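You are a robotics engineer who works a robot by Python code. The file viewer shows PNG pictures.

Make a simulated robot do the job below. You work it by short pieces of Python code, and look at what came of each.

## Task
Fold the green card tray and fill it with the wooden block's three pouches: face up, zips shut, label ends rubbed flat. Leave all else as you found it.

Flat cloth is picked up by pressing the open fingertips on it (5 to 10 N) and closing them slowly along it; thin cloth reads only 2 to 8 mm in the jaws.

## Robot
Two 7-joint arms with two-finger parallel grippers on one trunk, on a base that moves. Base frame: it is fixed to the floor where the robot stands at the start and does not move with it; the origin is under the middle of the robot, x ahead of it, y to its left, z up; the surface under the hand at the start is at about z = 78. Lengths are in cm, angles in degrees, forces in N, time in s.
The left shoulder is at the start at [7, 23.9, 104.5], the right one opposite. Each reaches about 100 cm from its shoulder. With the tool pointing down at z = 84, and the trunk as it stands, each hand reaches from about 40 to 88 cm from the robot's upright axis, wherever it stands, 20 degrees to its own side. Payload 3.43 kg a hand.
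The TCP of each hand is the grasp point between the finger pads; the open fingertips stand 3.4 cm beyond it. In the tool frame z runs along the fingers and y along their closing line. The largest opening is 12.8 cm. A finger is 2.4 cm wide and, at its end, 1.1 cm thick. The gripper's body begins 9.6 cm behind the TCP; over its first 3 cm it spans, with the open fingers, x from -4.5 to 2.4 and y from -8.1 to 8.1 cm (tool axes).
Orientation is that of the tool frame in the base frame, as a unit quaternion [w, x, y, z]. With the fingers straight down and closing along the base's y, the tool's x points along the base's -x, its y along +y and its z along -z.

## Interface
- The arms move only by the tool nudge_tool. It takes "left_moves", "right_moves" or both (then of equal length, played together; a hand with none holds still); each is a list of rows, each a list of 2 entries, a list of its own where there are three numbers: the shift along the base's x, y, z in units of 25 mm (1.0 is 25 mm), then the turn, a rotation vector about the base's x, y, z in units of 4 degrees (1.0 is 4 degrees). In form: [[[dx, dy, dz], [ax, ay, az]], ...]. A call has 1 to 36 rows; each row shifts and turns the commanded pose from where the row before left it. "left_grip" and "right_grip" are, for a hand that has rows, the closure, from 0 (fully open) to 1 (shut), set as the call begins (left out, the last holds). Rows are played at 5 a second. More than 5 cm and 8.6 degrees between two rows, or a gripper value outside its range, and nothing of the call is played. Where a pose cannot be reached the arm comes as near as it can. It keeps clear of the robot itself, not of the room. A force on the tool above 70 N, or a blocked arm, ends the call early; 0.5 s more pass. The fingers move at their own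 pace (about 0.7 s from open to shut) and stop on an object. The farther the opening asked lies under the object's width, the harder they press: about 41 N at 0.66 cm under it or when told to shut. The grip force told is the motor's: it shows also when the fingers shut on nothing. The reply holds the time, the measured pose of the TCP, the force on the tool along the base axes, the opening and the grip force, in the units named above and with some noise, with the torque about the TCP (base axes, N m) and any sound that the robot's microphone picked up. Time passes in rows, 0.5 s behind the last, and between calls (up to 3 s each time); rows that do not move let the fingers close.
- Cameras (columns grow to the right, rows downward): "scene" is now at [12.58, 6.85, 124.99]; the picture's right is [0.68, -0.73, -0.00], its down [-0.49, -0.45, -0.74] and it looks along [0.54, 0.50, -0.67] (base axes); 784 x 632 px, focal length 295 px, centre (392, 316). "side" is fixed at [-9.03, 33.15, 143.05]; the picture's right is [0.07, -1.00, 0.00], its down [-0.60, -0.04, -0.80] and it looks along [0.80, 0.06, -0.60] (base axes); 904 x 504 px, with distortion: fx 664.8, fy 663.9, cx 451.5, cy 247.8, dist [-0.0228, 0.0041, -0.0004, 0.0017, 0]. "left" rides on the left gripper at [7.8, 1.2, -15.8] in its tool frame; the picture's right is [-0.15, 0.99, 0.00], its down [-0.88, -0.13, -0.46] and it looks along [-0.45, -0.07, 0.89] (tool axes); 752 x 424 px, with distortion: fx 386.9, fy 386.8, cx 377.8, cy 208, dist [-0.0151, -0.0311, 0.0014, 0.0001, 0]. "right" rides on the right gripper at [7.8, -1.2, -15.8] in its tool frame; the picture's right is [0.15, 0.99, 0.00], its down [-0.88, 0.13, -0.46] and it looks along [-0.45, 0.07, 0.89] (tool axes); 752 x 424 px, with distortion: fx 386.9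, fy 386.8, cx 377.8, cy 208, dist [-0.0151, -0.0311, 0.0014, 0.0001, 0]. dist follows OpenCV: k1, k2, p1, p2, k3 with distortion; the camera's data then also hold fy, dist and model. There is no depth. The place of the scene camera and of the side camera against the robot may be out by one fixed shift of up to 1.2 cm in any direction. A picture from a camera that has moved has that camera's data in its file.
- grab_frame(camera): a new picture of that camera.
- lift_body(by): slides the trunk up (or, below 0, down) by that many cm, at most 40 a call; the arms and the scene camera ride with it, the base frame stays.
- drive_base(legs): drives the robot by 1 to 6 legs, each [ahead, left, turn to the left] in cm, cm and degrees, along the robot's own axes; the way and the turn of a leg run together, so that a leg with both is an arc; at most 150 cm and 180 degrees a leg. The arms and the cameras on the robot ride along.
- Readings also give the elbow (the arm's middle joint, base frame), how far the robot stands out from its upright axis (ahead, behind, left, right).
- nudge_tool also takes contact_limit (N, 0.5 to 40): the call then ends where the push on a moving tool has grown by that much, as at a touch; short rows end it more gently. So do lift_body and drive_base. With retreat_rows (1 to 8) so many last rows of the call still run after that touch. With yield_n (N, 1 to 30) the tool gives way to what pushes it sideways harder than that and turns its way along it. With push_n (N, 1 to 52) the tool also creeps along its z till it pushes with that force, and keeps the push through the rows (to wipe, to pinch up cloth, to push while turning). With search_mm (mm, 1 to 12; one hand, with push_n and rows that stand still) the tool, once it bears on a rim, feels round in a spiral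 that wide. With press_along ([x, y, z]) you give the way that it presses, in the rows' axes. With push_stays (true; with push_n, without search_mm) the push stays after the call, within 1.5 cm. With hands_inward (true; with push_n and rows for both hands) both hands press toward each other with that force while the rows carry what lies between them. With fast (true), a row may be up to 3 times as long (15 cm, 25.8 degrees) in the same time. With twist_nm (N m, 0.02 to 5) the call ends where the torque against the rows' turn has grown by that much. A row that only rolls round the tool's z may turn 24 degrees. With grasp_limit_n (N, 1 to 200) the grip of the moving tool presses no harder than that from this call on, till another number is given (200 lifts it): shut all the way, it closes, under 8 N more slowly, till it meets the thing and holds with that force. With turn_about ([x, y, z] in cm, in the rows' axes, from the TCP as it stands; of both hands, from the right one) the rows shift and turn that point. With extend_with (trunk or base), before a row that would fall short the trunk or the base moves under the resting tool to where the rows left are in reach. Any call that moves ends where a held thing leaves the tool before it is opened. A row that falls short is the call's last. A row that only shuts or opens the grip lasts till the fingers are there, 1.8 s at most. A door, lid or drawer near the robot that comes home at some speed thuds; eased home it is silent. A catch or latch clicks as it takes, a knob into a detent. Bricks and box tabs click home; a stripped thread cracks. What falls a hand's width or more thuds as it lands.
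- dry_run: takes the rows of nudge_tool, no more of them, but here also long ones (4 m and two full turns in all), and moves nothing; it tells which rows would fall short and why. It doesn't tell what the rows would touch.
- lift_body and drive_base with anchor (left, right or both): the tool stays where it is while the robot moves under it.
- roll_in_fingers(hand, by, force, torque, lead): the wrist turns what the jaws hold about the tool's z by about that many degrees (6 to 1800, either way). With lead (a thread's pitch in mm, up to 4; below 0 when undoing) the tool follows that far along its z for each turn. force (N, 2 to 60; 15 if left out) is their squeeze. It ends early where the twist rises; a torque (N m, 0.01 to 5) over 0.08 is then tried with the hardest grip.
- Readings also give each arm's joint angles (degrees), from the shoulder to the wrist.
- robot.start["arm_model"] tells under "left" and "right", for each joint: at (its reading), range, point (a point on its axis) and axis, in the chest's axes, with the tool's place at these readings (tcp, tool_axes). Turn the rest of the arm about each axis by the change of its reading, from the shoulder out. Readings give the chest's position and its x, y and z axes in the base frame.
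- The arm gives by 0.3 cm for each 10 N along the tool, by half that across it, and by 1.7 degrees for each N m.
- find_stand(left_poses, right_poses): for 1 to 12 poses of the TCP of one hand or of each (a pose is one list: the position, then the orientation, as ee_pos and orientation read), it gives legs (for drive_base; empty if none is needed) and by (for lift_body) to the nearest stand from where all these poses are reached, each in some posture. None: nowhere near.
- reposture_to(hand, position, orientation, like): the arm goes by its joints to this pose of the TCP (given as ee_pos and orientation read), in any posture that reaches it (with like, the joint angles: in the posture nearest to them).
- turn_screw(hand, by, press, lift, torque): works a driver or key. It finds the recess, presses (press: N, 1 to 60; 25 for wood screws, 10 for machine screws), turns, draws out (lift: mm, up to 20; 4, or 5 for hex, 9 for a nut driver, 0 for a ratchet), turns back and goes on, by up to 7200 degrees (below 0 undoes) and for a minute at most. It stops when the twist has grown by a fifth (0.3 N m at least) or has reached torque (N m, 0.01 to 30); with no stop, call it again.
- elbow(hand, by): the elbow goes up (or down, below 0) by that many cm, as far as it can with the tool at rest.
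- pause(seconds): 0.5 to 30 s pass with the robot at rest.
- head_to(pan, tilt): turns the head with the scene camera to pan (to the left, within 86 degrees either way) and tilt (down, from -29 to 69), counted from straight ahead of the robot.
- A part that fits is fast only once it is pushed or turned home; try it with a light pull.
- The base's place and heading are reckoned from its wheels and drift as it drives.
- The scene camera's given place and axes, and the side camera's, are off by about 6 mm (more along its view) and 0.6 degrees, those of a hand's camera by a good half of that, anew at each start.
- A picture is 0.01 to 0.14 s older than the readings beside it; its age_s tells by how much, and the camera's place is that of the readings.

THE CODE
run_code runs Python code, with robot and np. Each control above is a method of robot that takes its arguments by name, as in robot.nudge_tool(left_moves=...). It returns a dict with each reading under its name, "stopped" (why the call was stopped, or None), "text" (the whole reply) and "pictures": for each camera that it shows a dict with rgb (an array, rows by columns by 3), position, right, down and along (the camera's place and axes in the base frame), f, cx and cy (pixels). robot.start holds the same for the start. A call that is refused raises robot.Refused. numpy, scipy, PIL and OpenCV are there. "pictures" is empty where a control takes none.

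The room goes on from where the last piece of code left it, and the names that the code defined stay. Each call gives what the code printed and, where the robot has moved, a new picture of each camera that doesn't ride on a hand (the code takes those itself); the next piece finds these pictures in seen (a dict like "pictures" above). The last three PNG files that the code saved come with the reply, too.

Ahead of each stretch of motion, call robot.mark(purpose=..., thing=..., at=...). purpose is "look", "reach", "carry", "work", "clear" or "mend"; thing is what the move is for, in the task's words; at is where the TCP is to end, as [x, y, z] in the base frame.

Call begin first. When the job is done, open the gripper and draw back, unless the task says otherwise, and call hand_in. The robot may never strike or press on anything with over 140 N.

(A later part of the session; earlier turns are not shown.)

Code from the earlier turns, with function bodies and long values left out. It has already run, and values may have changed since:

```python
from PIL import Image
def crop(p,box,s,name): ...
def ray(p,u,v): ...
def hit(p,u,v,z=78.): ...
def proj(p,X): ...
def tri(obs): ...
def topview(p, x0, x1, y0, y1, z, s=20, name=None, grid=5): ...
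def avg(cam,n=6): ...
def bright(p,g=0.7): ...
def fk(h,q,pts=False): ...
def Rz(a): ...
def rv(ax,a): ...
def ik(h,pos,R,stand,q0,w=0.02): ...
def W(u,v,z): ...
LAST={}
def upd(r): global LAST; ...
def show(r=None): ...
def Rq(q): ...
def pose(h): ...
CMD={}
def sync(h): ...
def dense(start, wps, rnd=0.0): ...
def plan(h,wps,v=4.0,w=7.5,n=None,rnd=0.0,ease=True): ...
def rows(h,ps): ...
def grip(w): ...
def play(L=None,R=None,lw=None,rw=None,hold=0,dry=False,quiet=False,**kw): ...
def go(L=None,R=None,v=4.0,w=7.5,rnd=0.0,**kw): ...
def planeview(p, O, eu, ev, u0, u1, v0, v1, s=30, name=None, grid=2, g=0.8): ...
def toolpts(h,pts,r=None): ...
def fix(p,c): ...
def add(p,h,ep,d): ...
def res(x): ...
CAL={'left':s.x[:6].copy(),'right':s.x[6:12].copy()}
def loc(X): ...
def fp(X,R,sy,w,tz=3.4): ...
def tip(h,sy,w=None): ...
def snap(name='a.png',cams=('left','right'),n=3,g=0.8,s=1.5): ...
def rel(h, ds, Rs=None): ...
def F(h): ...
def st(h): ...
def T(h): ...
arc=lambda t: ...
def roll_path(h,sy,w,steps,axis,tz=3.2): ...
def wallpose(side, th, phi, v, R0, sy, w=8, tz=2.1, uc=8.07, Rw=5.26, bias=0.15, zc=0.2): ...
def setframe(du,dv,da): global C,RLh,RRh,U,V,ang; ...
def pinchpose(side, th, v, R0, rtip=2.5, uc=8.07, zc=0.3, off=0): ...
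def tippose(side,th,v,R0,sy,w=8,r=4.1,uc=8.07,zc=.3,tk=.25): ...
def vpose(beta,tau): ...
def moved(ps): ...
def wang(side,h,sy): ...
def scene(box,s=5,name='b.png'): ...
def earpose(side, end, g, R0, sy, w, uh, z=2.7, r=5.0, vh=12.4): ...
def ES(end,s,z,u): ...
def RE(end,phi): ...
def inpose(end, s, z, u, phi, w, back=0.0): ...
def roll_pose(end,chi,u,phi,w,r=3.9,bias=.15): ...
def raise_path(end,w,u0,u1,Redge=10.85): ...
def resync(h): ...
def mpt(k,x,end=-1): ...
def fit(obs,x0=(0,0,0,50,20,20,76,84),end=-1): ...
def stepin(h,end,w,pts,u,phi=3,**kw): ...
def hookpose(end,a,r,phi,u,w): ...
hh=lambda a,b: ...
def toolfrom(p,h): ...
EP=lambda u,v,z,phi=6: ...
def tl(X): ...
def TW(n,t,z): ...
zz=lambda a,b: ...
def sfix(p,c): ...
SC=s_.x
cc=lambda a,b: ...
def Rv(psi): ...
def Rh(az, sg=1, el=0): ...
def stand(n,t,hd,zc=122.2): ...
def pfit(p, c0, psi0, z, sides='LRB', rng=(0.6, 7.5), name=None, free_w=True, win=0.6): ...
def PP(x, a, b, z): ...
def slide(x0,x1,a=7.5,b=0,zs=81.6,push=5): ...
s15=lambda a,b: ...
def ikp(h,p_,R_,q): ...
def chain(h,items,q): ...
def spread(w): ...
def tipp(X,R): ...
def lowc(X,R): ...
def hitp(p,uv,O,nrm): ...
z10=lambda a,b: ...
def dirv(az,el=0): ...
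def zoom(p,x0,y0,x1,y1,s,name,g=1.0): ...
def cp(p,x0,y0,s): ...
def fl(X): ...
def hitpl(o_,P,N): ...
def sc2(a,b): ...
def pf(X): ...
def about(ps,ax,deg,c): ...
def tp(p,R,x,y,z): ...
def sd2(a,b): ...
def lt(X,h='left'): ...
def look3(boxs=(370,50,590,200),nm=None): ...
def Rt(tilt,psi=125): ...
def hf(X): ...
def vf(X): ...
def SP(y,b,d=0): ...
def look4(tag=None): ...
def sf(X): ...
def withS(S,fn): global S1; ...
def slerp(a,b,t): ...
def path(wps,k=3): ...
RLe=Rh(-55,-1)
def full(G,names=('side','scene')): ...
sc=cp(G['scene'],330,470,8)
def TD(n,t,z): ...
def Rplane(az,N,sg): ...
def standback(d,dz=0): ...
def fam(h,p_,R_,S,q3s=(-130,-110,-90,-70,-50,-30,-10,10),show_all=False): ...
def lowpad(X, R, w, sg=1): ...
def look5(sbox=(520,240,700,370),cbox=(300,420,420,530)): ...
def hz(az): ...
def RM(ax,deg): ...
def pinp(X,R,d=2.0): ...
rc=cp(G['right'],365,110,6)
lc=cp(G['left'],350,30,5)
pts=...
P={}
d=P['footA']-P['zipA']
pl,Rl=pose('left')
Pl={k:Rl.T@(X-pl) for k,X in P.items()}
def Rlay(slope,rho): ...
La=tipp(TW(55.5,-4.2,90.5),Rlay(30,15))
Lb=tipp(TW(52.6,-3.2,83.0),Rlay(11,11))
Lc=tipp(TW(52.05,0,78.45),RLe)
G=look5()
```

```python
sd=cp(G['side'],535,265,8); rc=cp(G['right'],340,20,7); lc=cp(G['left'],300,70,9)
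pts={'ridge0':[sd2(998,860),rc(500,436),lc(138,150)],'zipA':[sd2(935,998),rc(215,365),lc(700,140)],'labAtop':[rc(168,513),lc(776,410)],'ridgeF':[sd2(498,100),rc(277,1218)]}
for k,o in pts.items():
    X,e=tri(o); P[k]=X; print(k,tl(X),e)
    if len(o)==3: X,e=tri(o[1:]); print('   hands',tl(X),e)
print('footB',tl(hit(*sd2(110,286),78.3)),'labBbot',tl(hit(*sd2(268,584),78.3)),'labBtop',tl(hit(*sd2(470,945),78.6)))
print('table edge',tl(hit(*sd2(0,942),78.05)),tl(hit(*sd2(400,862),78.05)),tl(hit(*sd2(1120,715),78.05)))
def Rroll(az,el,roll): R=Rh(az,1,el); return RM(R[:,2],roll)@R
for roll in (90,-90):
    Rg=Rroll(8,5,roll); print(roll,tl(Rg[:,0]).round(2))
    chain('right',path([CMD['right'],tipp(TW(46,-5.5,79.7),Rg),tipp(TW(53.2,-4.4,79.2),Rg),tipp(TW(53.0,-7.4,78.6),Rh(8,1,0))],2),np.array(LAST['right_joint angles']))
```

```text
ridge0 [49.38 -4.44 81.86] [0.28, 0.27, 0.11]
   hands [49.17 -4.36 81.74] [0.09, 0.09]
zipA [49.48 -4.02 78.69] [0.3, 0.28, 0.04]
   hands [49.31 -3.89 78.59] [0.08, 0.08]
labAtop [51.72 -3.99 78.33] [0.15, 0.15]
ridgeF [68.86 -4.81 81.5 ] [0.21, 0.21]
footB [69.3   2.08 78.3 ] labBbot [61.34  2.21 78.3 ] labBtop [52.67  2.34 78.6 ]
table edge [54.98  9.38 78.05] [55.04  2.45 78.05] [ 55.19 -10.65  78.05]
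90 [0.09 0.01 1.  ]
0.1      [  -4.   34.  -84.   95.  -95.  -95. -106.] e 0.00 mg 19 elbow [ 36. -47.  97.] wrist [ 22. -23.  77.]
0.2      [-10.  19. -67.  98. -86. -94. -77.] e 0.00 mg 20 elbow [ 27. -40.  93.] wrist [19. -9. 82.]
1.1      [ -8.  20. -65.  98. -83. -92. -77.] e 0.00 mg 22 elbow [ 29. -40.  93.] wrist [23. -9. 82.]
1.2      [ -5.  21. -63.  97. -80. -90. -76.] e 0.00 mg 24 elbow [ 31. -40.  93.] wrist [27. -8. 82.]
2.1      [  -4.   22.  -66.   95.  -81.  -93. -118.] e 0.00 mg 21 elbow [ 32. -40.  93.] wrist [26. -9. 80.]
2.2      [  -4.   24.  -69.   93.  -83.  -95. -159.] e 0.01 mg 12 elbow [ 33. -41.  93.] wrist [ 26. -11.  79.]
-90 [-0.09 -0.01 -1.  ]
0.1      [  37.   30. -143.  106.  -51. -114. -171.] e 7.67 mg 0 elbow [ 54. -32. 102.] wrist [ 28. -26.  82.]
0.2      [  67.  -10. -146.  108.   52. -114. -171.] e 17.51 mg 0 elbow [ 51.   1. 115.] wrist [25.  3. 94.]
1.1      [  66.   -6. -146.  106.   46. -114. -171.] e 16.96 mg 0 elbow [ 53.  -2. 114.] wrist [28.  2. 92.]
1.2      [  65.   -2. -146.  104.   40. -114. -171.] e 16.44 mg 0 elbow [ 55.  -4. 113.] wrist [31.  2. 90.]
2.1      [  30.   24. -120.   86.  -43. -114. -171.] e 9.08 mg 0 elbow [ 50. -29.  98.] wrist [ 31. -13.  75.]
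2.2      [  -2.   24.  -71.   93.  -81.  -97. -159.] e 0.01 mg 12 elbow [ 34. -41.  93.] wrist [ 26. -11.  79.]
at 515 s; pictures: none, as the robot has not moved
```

```python
Ld=tipp(TW(52.3,0.6,82.6),Rlay(9,20))
Rg=Rroll(3,8,80)
Rw=tipp(TW(46.5,-5.5,82.8),Rg)
chain('left',[('Ld',*Ld)],np.array(LAST['left_joint angles'])); chain('right',path([CMD['right'],Rw],3),np.array(LAST['right_joint angles']))
robot.mark(purpose='mend',thing='Flores pouch, reach its standing flap',at=list(map(float,Rw[0])))
r=go(L=[Ld],R=[Rw],v=2.5,w=7,rw=2.2)
def look5(sbox=(535,255,715,415),cbox=(300,430,420,560),wide=False):
    G={'side':avg('side',3),'scene':sfix(avg('scene',2),SC),'right':fix(avg('right',1),CAL['right']),'left':fix(avg('left',1),CAL['left'])}
    zoom(G['side'],*sbox,6,'b.png',0.9); zoom(G['scene'],*cbox,7,'c.png',0.9)
    im=np.hstack([G['right']['rgb'][0:330,230:520],G['left']['rgb'][0:330,220:510]]); Image.fromarray((255*(im/255.)**.8).astype(np.uint8)).resize((int(im.shape[1]*2.5),int(im.shape[0]*2.5)),Image.LANCZOS).save('a.png')
    global sd,sc,rc,lc
    sd=cp(G['side'],sbox[0],sbox[1],6); sc=cp(G['scene'],cbox[0],cbox[1],7); rc=cp(G['right'],230,0,2.5); lc=cp(G['left'],220-290,0,2.5)
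    return G
G=look5()
```

```text
Ld       [  8.   2. -27.  64. 117. -68.  -7.] e 0.00 mg 24 elbow [ 6. 16. 92.] wrist [36. 21. 78.]
0.1      [  -1.   40.  -91.   99.  -94.  -95. -123.] e 0.00 mg 19 elbow [ 40. -49.  99.] wrist [ 23. -27.  79.]
0.2      [  -9.   28.  -73.  101.  -92.  -94. -108.] e 0.00 mg 20 elbow [ 31. -45.  95.] wrist [ 20. -16.  81.]
0.3      [-13.  16. -62. 105. -85. -94. -95.] e 0.00 mg 20 elbow [ 25. -40.  93.] wrist [20. -7. 87.]
t 518.9 stopped None
  left [46.95, 18.33, 82.16] [-0.243, 0.39, -0.504, 0.731] F [0.0, -0.1, 0.0] T [0.01, -0.02, 0.03] w 0.18 g 10.3 q [  7.   2. -27.  65. 116. -68.  -7.] el [ 0. 17. 92.]
  right [42.88, 7.78, 83.14] [-0.063, 0.728, 0.199, 0.653] F [-0.2, 0.5, 0.3] T [-0.01, 0.01, -0.01] w 2.25 g 0.1 q [-11.  17. -65. 104. -84. -97. -93.] el [ 37. -30.  93.]
  > left joints allow a turn about the tool's z of: [160.0, -200.0]
  > right joints allow a turn about the tool's z of: [260.0, -80.0]
  > stops so far: 1, the hardest at 103 N
at 522 s; pictures: scene, side, b.png, c.png, a.png
```

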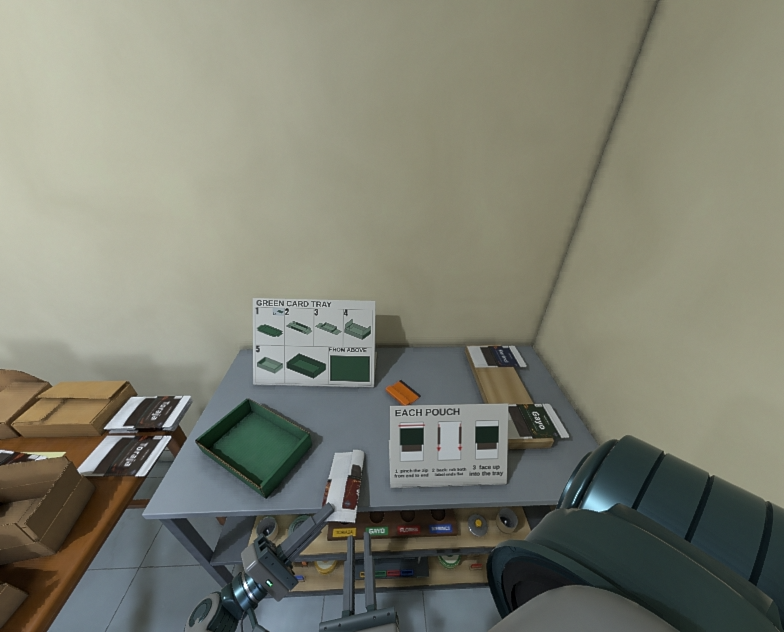

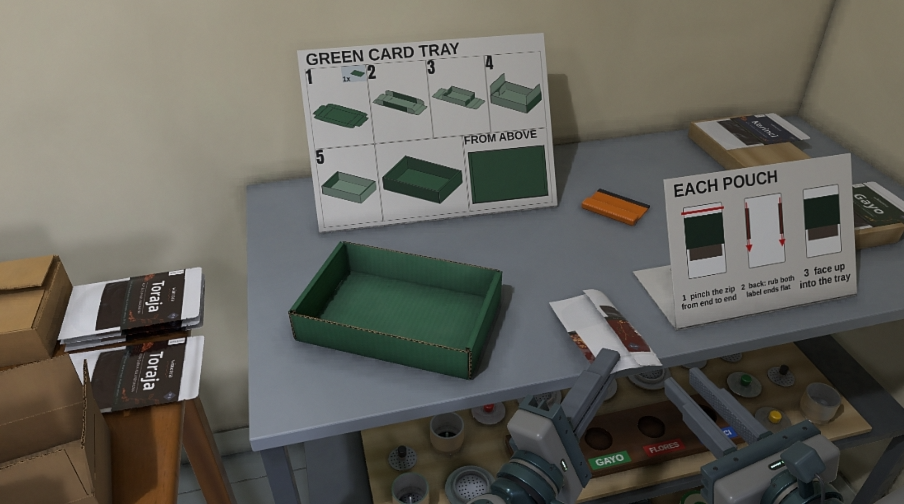

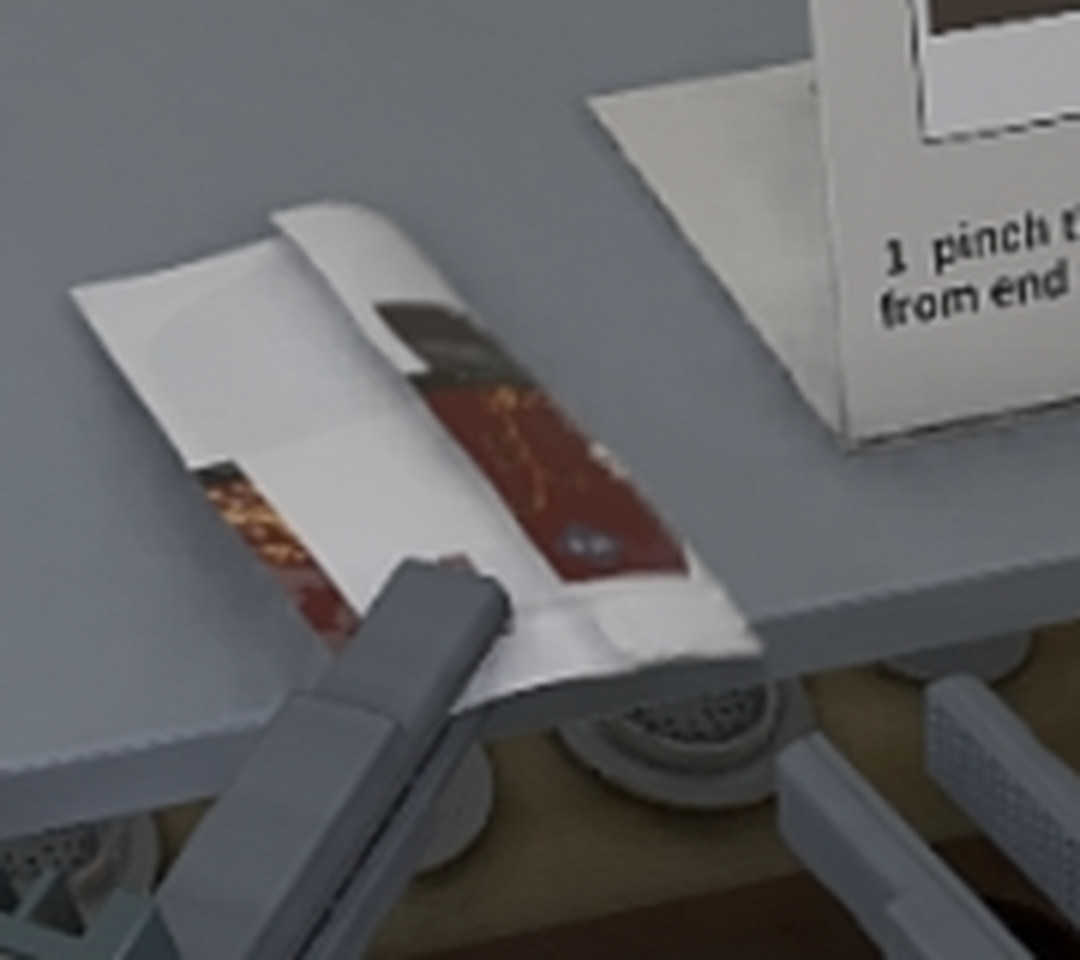

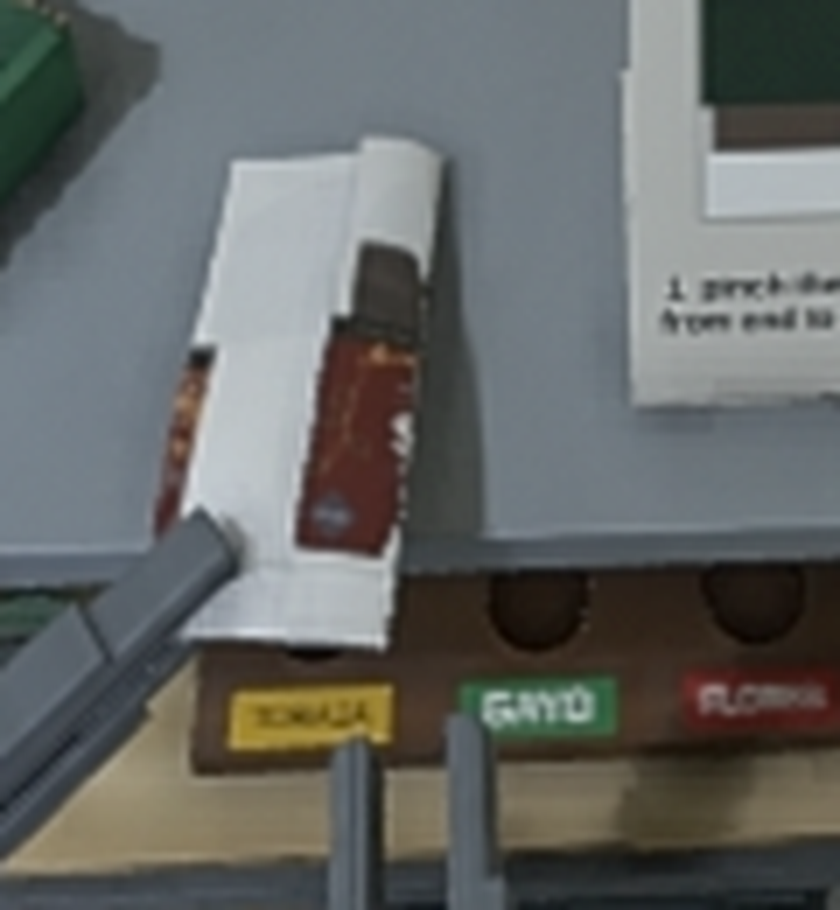

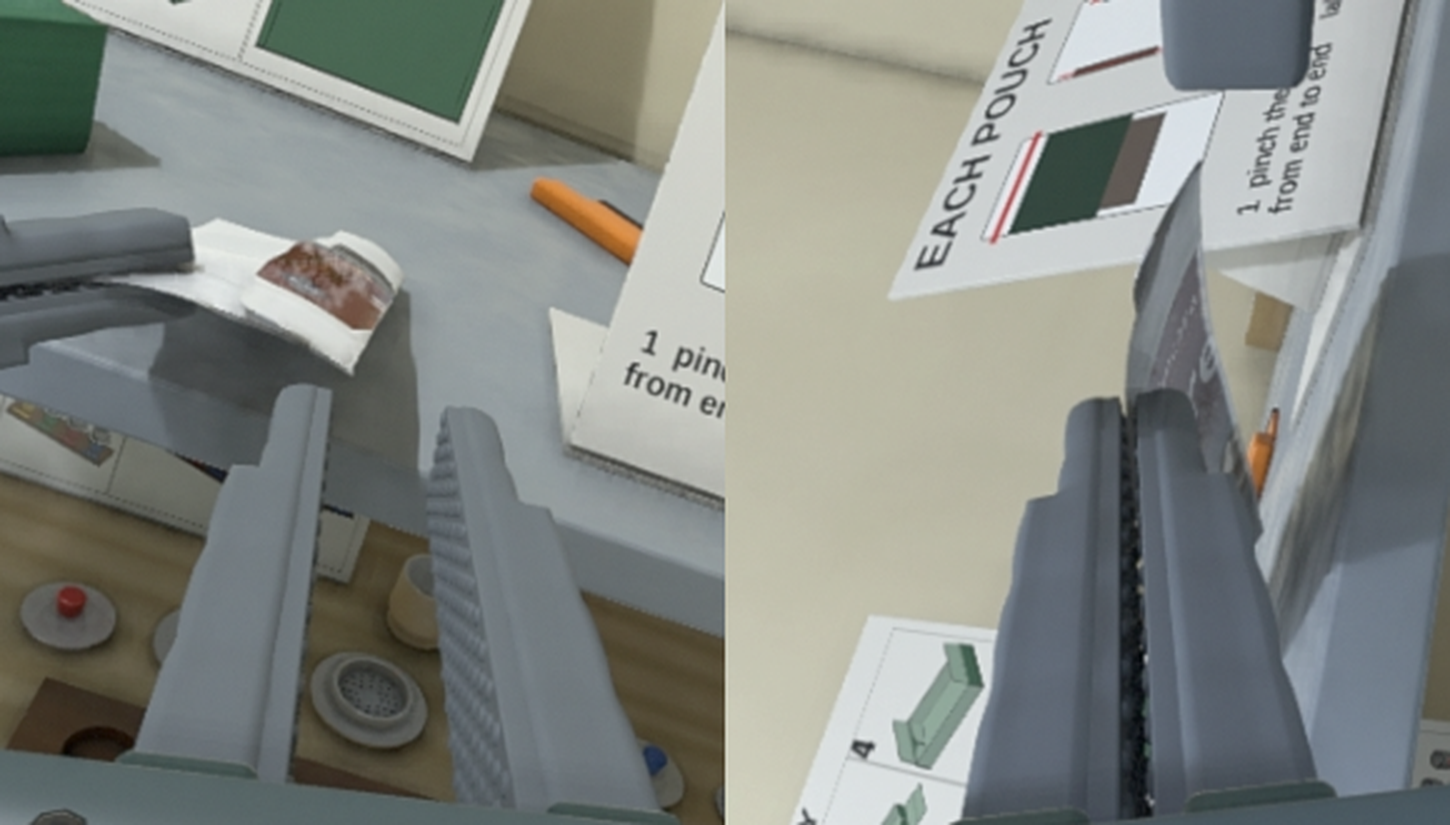

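```python
ims=[]
for i in range(4):
    p=avg('right',1); s_=avg('side',1)
    a=Image.fromarray(p['rgb'][60:170,270:420]).resize((750,550),Image.LANCZOS); b=Image.fromarray(s_['rgb'][275:385,535:685]).resize((750,550),Image.LANCZOS)
    ims.append(np.hstack([np.array(a),np.array(b)]))
    if i<3: r=upd(robot.pause(seconds=0.5)); print(r['clock'],r['left_contact_force'],r['left_gripper_width'],r['left_grip_force'])
Image.fromarray(np.vstack(ims[:2])).save('a.png'); Image.fromarray(np.vstack(ims[2:])).save('b.png')
```

```text
526.5 [0.0, 0.3, 0.3] 0.18 9.8
527.9 [0.6, -0.1, -0.8] 0.18 10.5
529.3 [0.5, 1.3, -0.1] 0.18 9.7
at 530 s; pictures: scene, side, a.png, b.png
```

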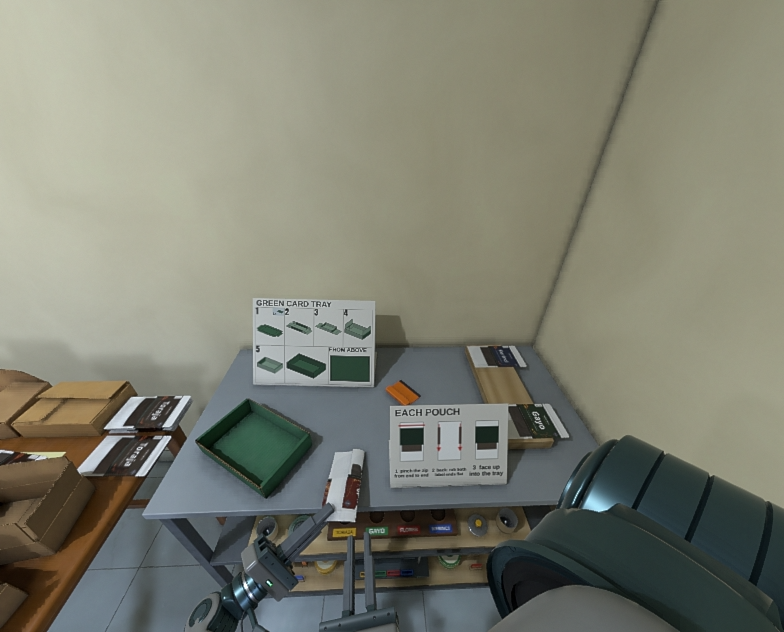

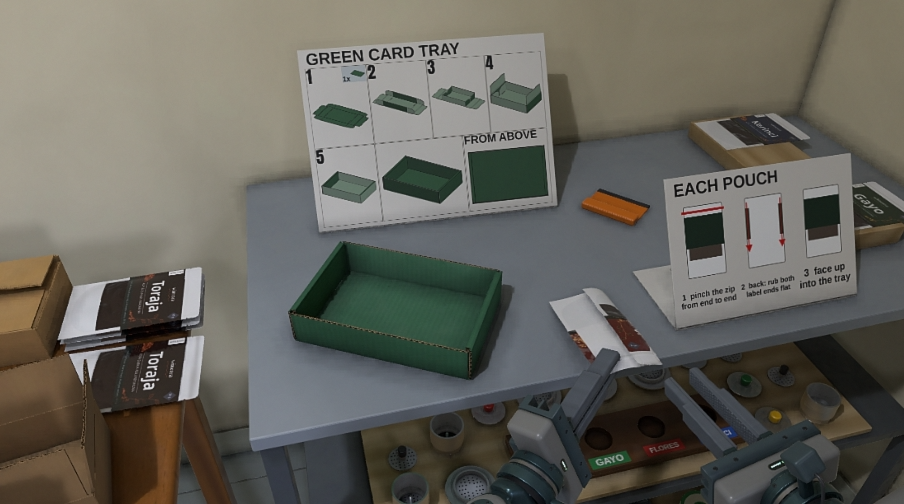

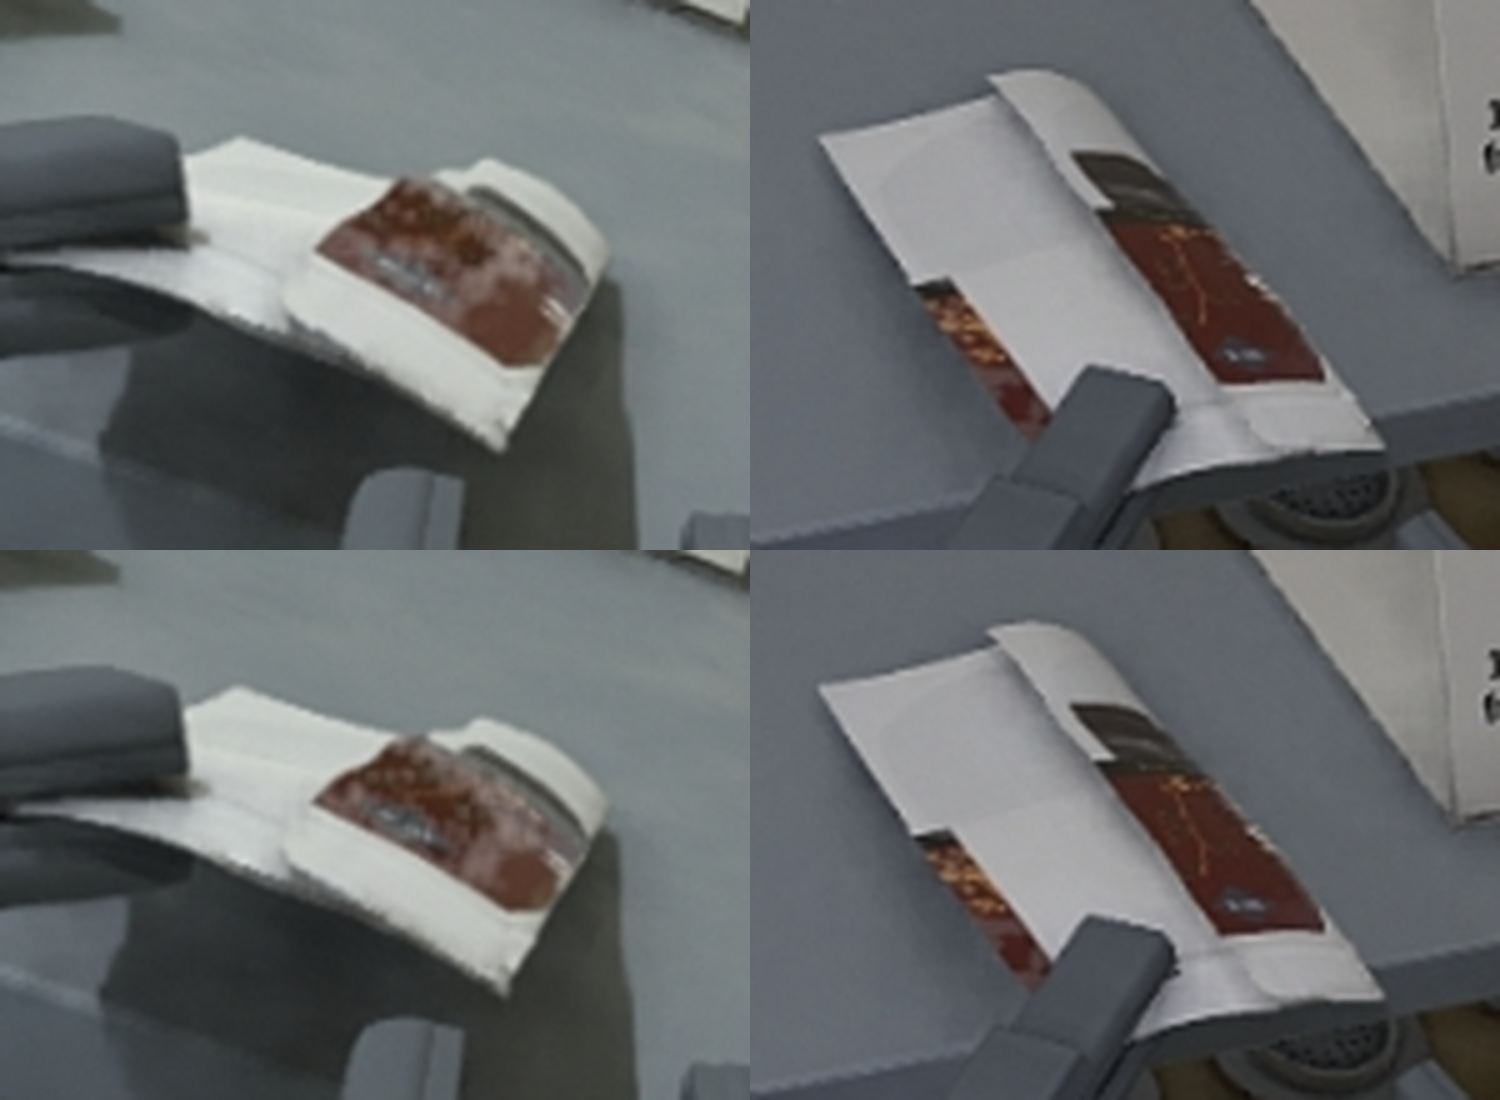

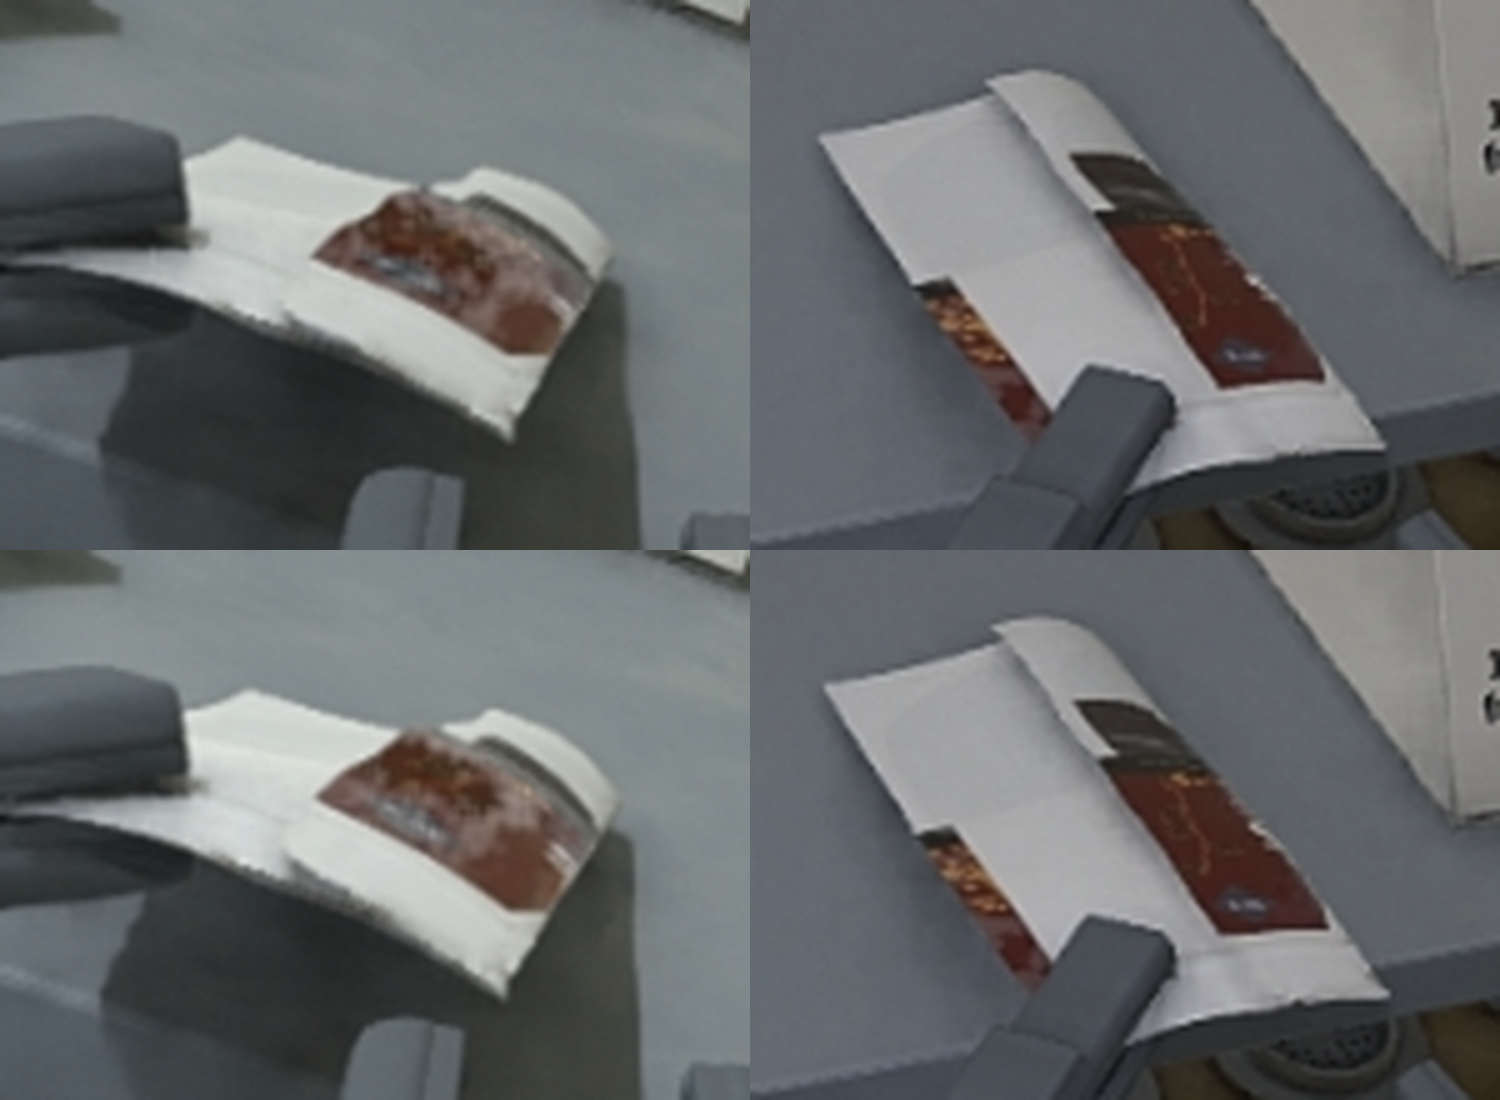

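```python
Lc=tipp(TW(52.3,0.4,78.3),RLe)
robot.mark(purpose='mend',thing='Flores pouch, lay it down and let it relax',at=list(map(float,Lc[0])))
r=go(L=[Lc],v=1.0,w=4,quiet=True)
r=play(L=[Lc]*5,lw=3.0)
G=look5()
```

```text
t 534.2 stopped None
  left [46.86, 18.44, 78.39] [-0.317, 0.315, -0.631, 0.634] F [0.4, 0.4, -0.1] T [0.0, -0.02, 0.03] w 2.96 g 0.0 q [  9.   3. -29.  64. 107. -65. -21.] el [ 1. 18. 92.]
  right [42.86, 7.79, 83.18] [-0.064, 0.727, 0.2, 0.653] F [0.4, 0.2, 0.2] T [-0.02, -0.02, -0.02] w 2.25 g 0.1 q [-11.  17. -65. 104. -84. -97. -93.] el [ 37. -30.  93.]
  > left joints allow a turn about the tool's z of: [150.0, -210.0]
  > stops so far: 1, the hardest at 103 N
at 534 s; pictures: scene, side, b.png, c.png, a.png
```

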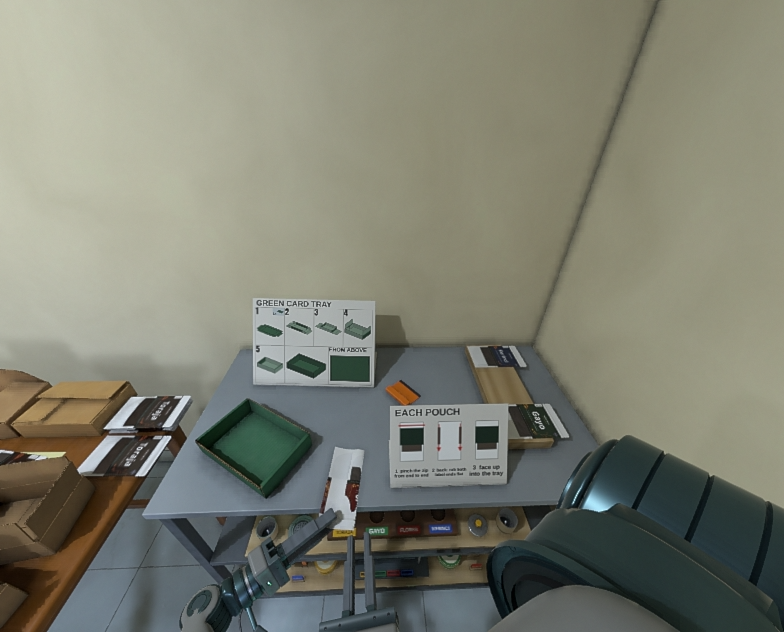

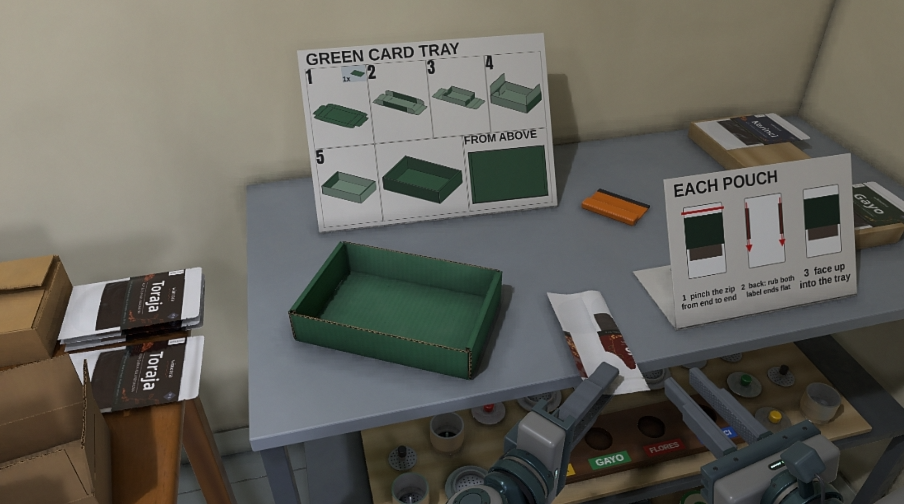

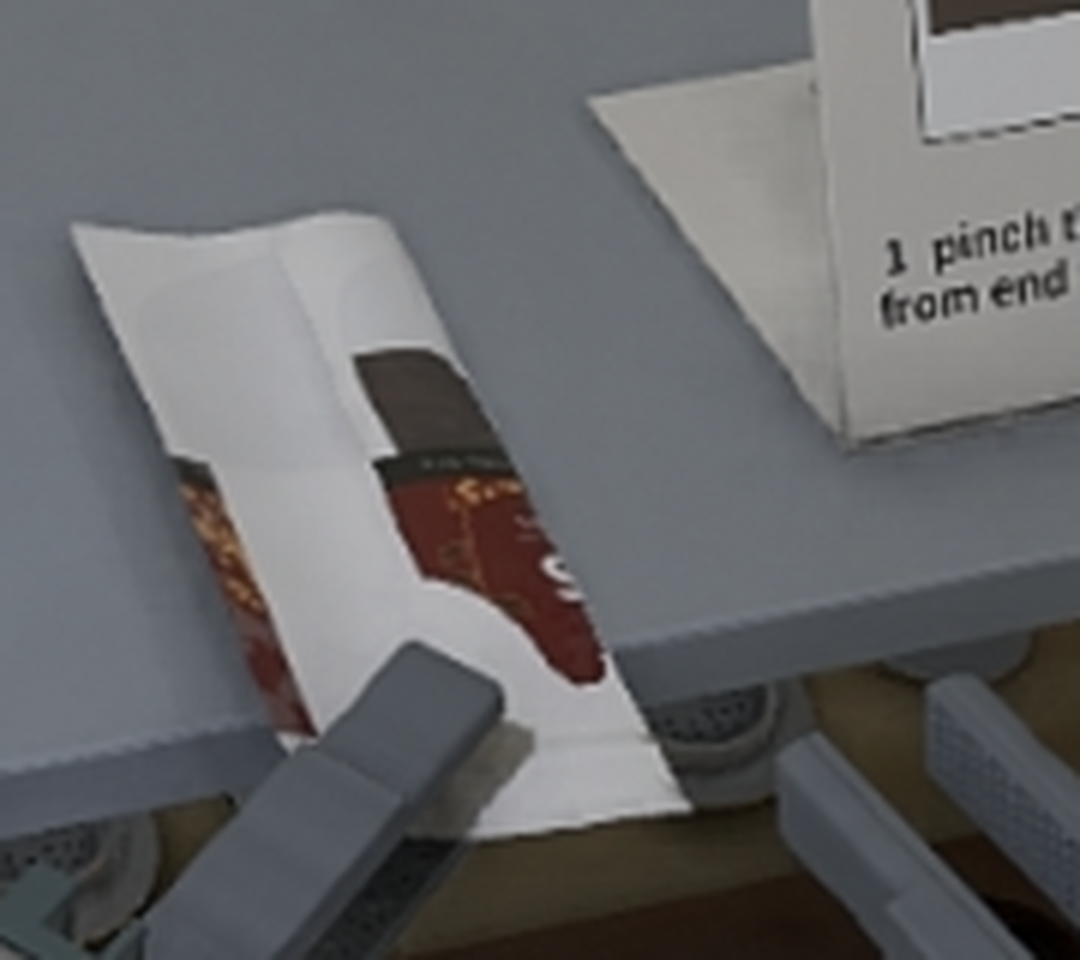

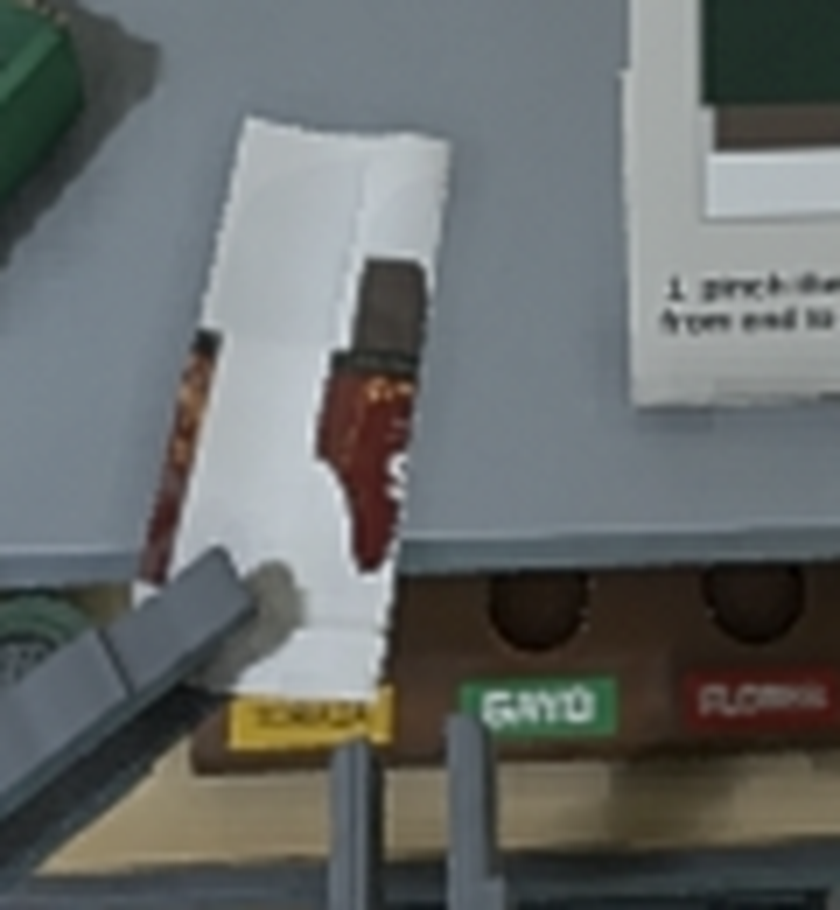

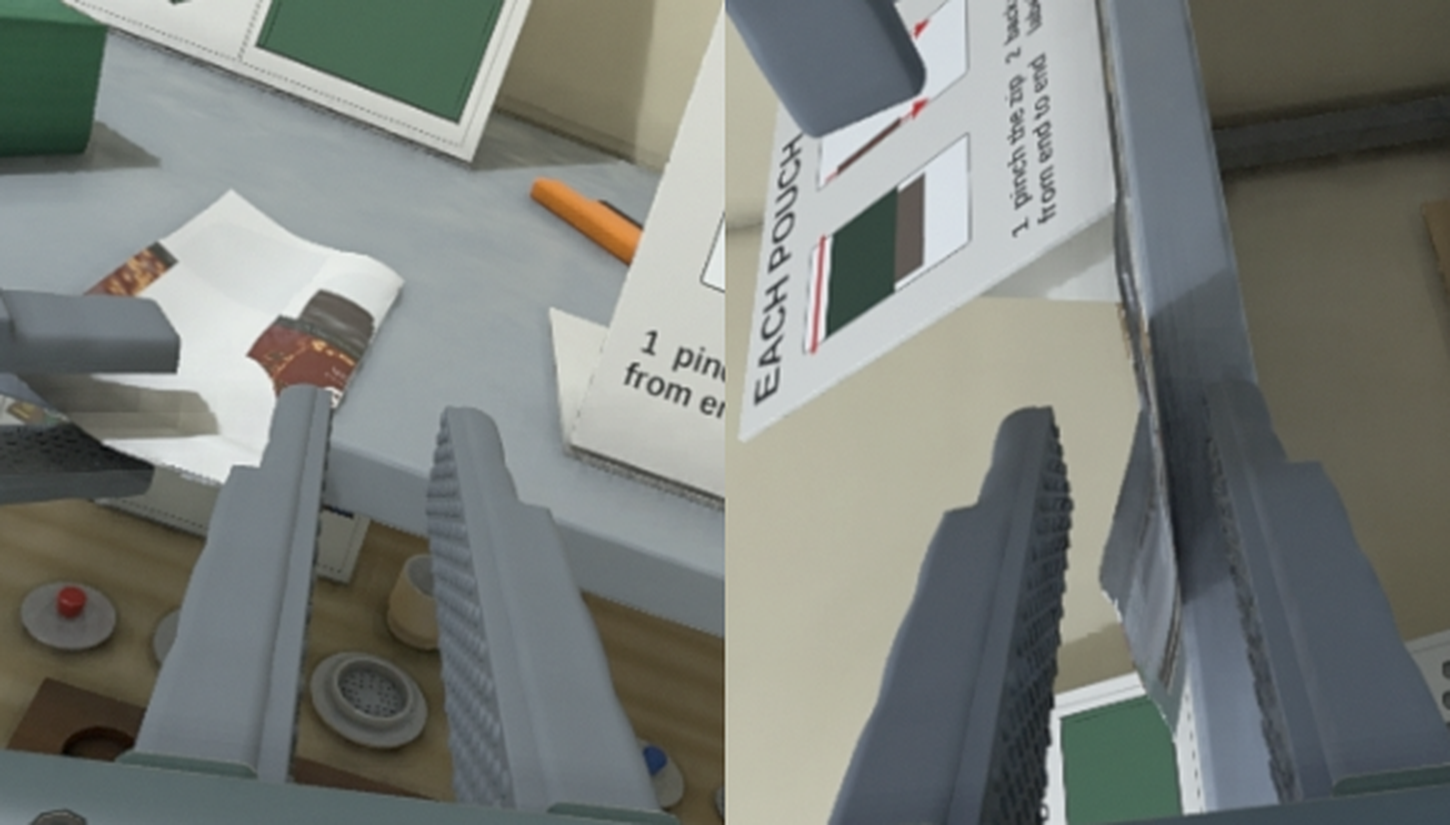

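```python
def trio():
    p=avg('right',2); s_=avg('side',3); l=avg('left',2)
    a=Image.fromarray(p['rgb'][60:210,230:410]).resize((600,500),Image.LANCZOS); b=Image.fromarray(s_['rgb'][275:405,525:681]).resize((600,500),Image.LANCZOS); c=Image.fromarray(l['rgb'][70:320,330:450]).resize((240,500),Image.LANCZOS)
    return np.hstack([np.array(a),np.array(b),np.array(c)])
i0=trio(); r=upd(robot.pause(seconds=4)); i1=trio()
Image.fromarray(np.vstack([i0,i1])).save('a.png')
G['left']=fix(avg('left',4),CAL['left']); zoom(G['left'],345,60,445,310,5,'b.png',0.7)
```

```text
at 538 s; pictures: scene, side, a.png, b.png
```

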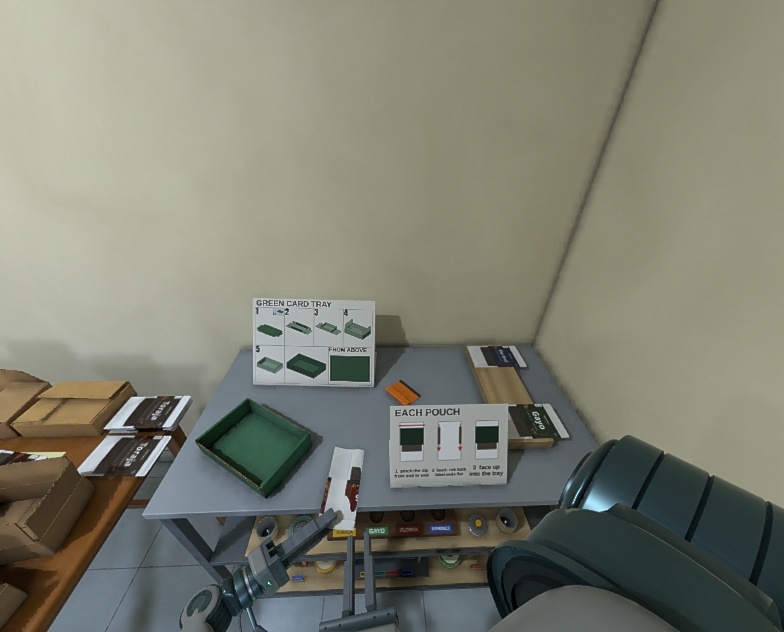

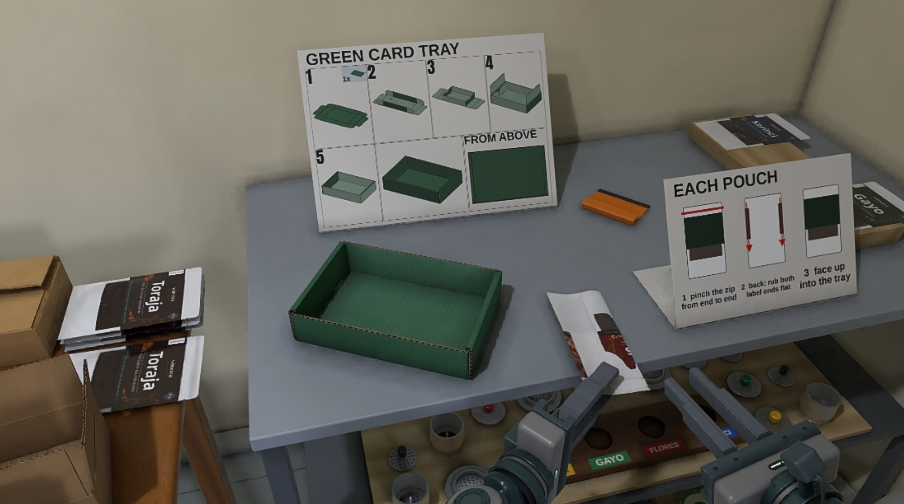

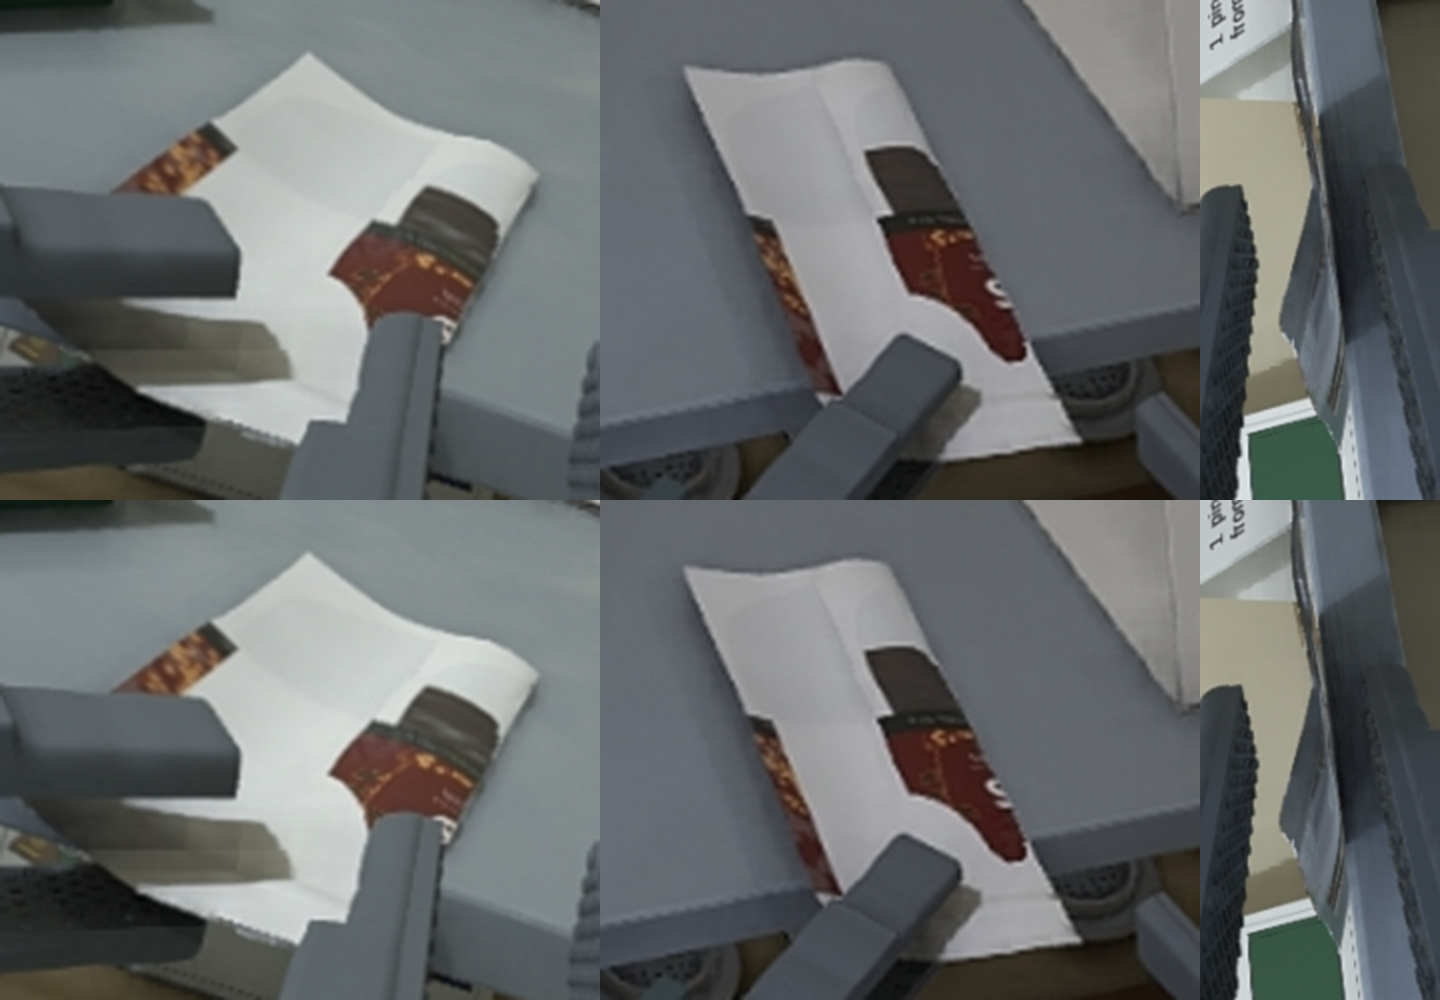

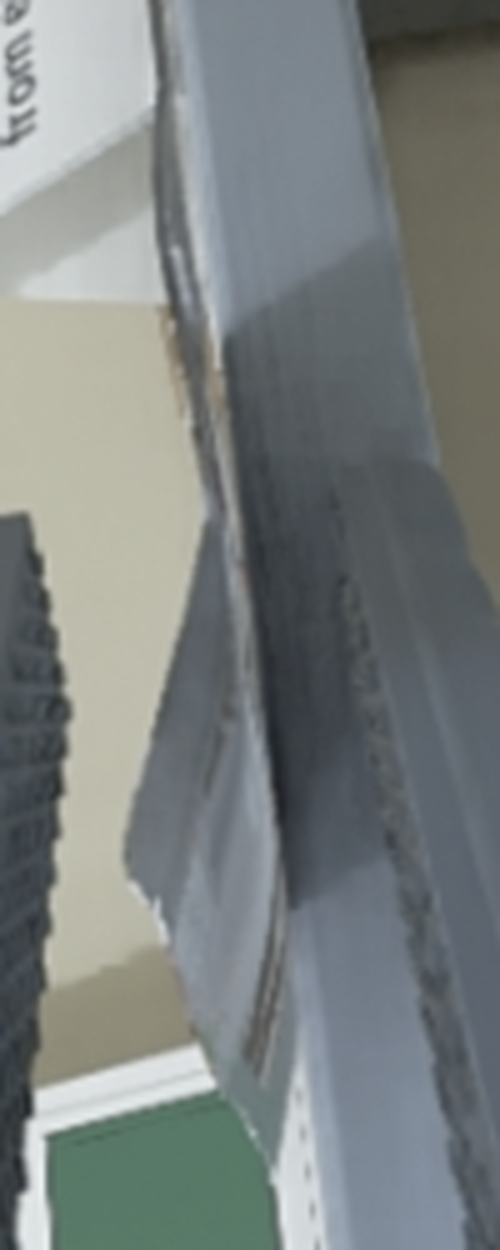

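```python
Rv0=Rv(0)
A1=tipp(TW(50,-4.5,87.5),slerp(CMD['right'],(CMD['right'][0],Rv0),0.45)[1]); A2=tipp(TW(58.5,-3.0,82.5),Rv0)
chain('right',path([CMD['right'],A1,A2],3),np.array(LAST['right_joint angles']))
play(R=plan('right',[A1,A2],3,7,None,3),dry=True)
print(tl(hit(*sd2(690,810),78.4)),tl(hit(*sd2(390,215),78.4)),tl(hit(*sd2(375,460),78.4)))
```

```text
0.1      [  -8.   29.  -70.  117.  -76.  -87. -114.] e 0.00 mg 26 elbow [ 33. -46.  95.] wrist [ 23. -14.  90.]
0.2      [  -2.   42.  -74.  130.  -60.  -78. -134.] e 0.01 mg 13 elbow [ 41. -50. 100.] wrist [ 28. -19.  96.]
0.3      [  16.   54.  -85.  139.  -37.  -74. -151.] e 0.01 mg 4 elbow [ 51. -51. 107.] wrist [ 35. -21. 102.]
1.1      [  68.   53. -129.  138.   -9.  -63. -156.] e 0.01 mg 5 elbow [ 65. -41. 122.] wrist [ 44. -19. 106.]
1.2      [  91.   38. -146.  130.   18.  -47. -171.] e 2.51 mg 0 elbow [ 69. -29. 132.] wrist [ 51. -12. 108.]
1.3      [  93.   18. -146.  131.   35.  -61. -171.] e 15.92 mg 0 elbow [ 66. -14. 133.] wrist [ 44.  -4. 110.]
right hand would fall short: row 21, 22, 23, 24, 25, 26 (row 21: joint 3, 7 at its end (1 is at the shoulder); short by 0.6 cm and 4.0 degrees; another posture of the arm reaches the last pose; with extend_with the robot looks for a place from which the rows are in reach)
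[50.04 -4.2  78.4 ] [69.46 -6.12 78.4 ] [61.45 -2.13 78.4 ]
at 538 s; pictures: scene, side
```

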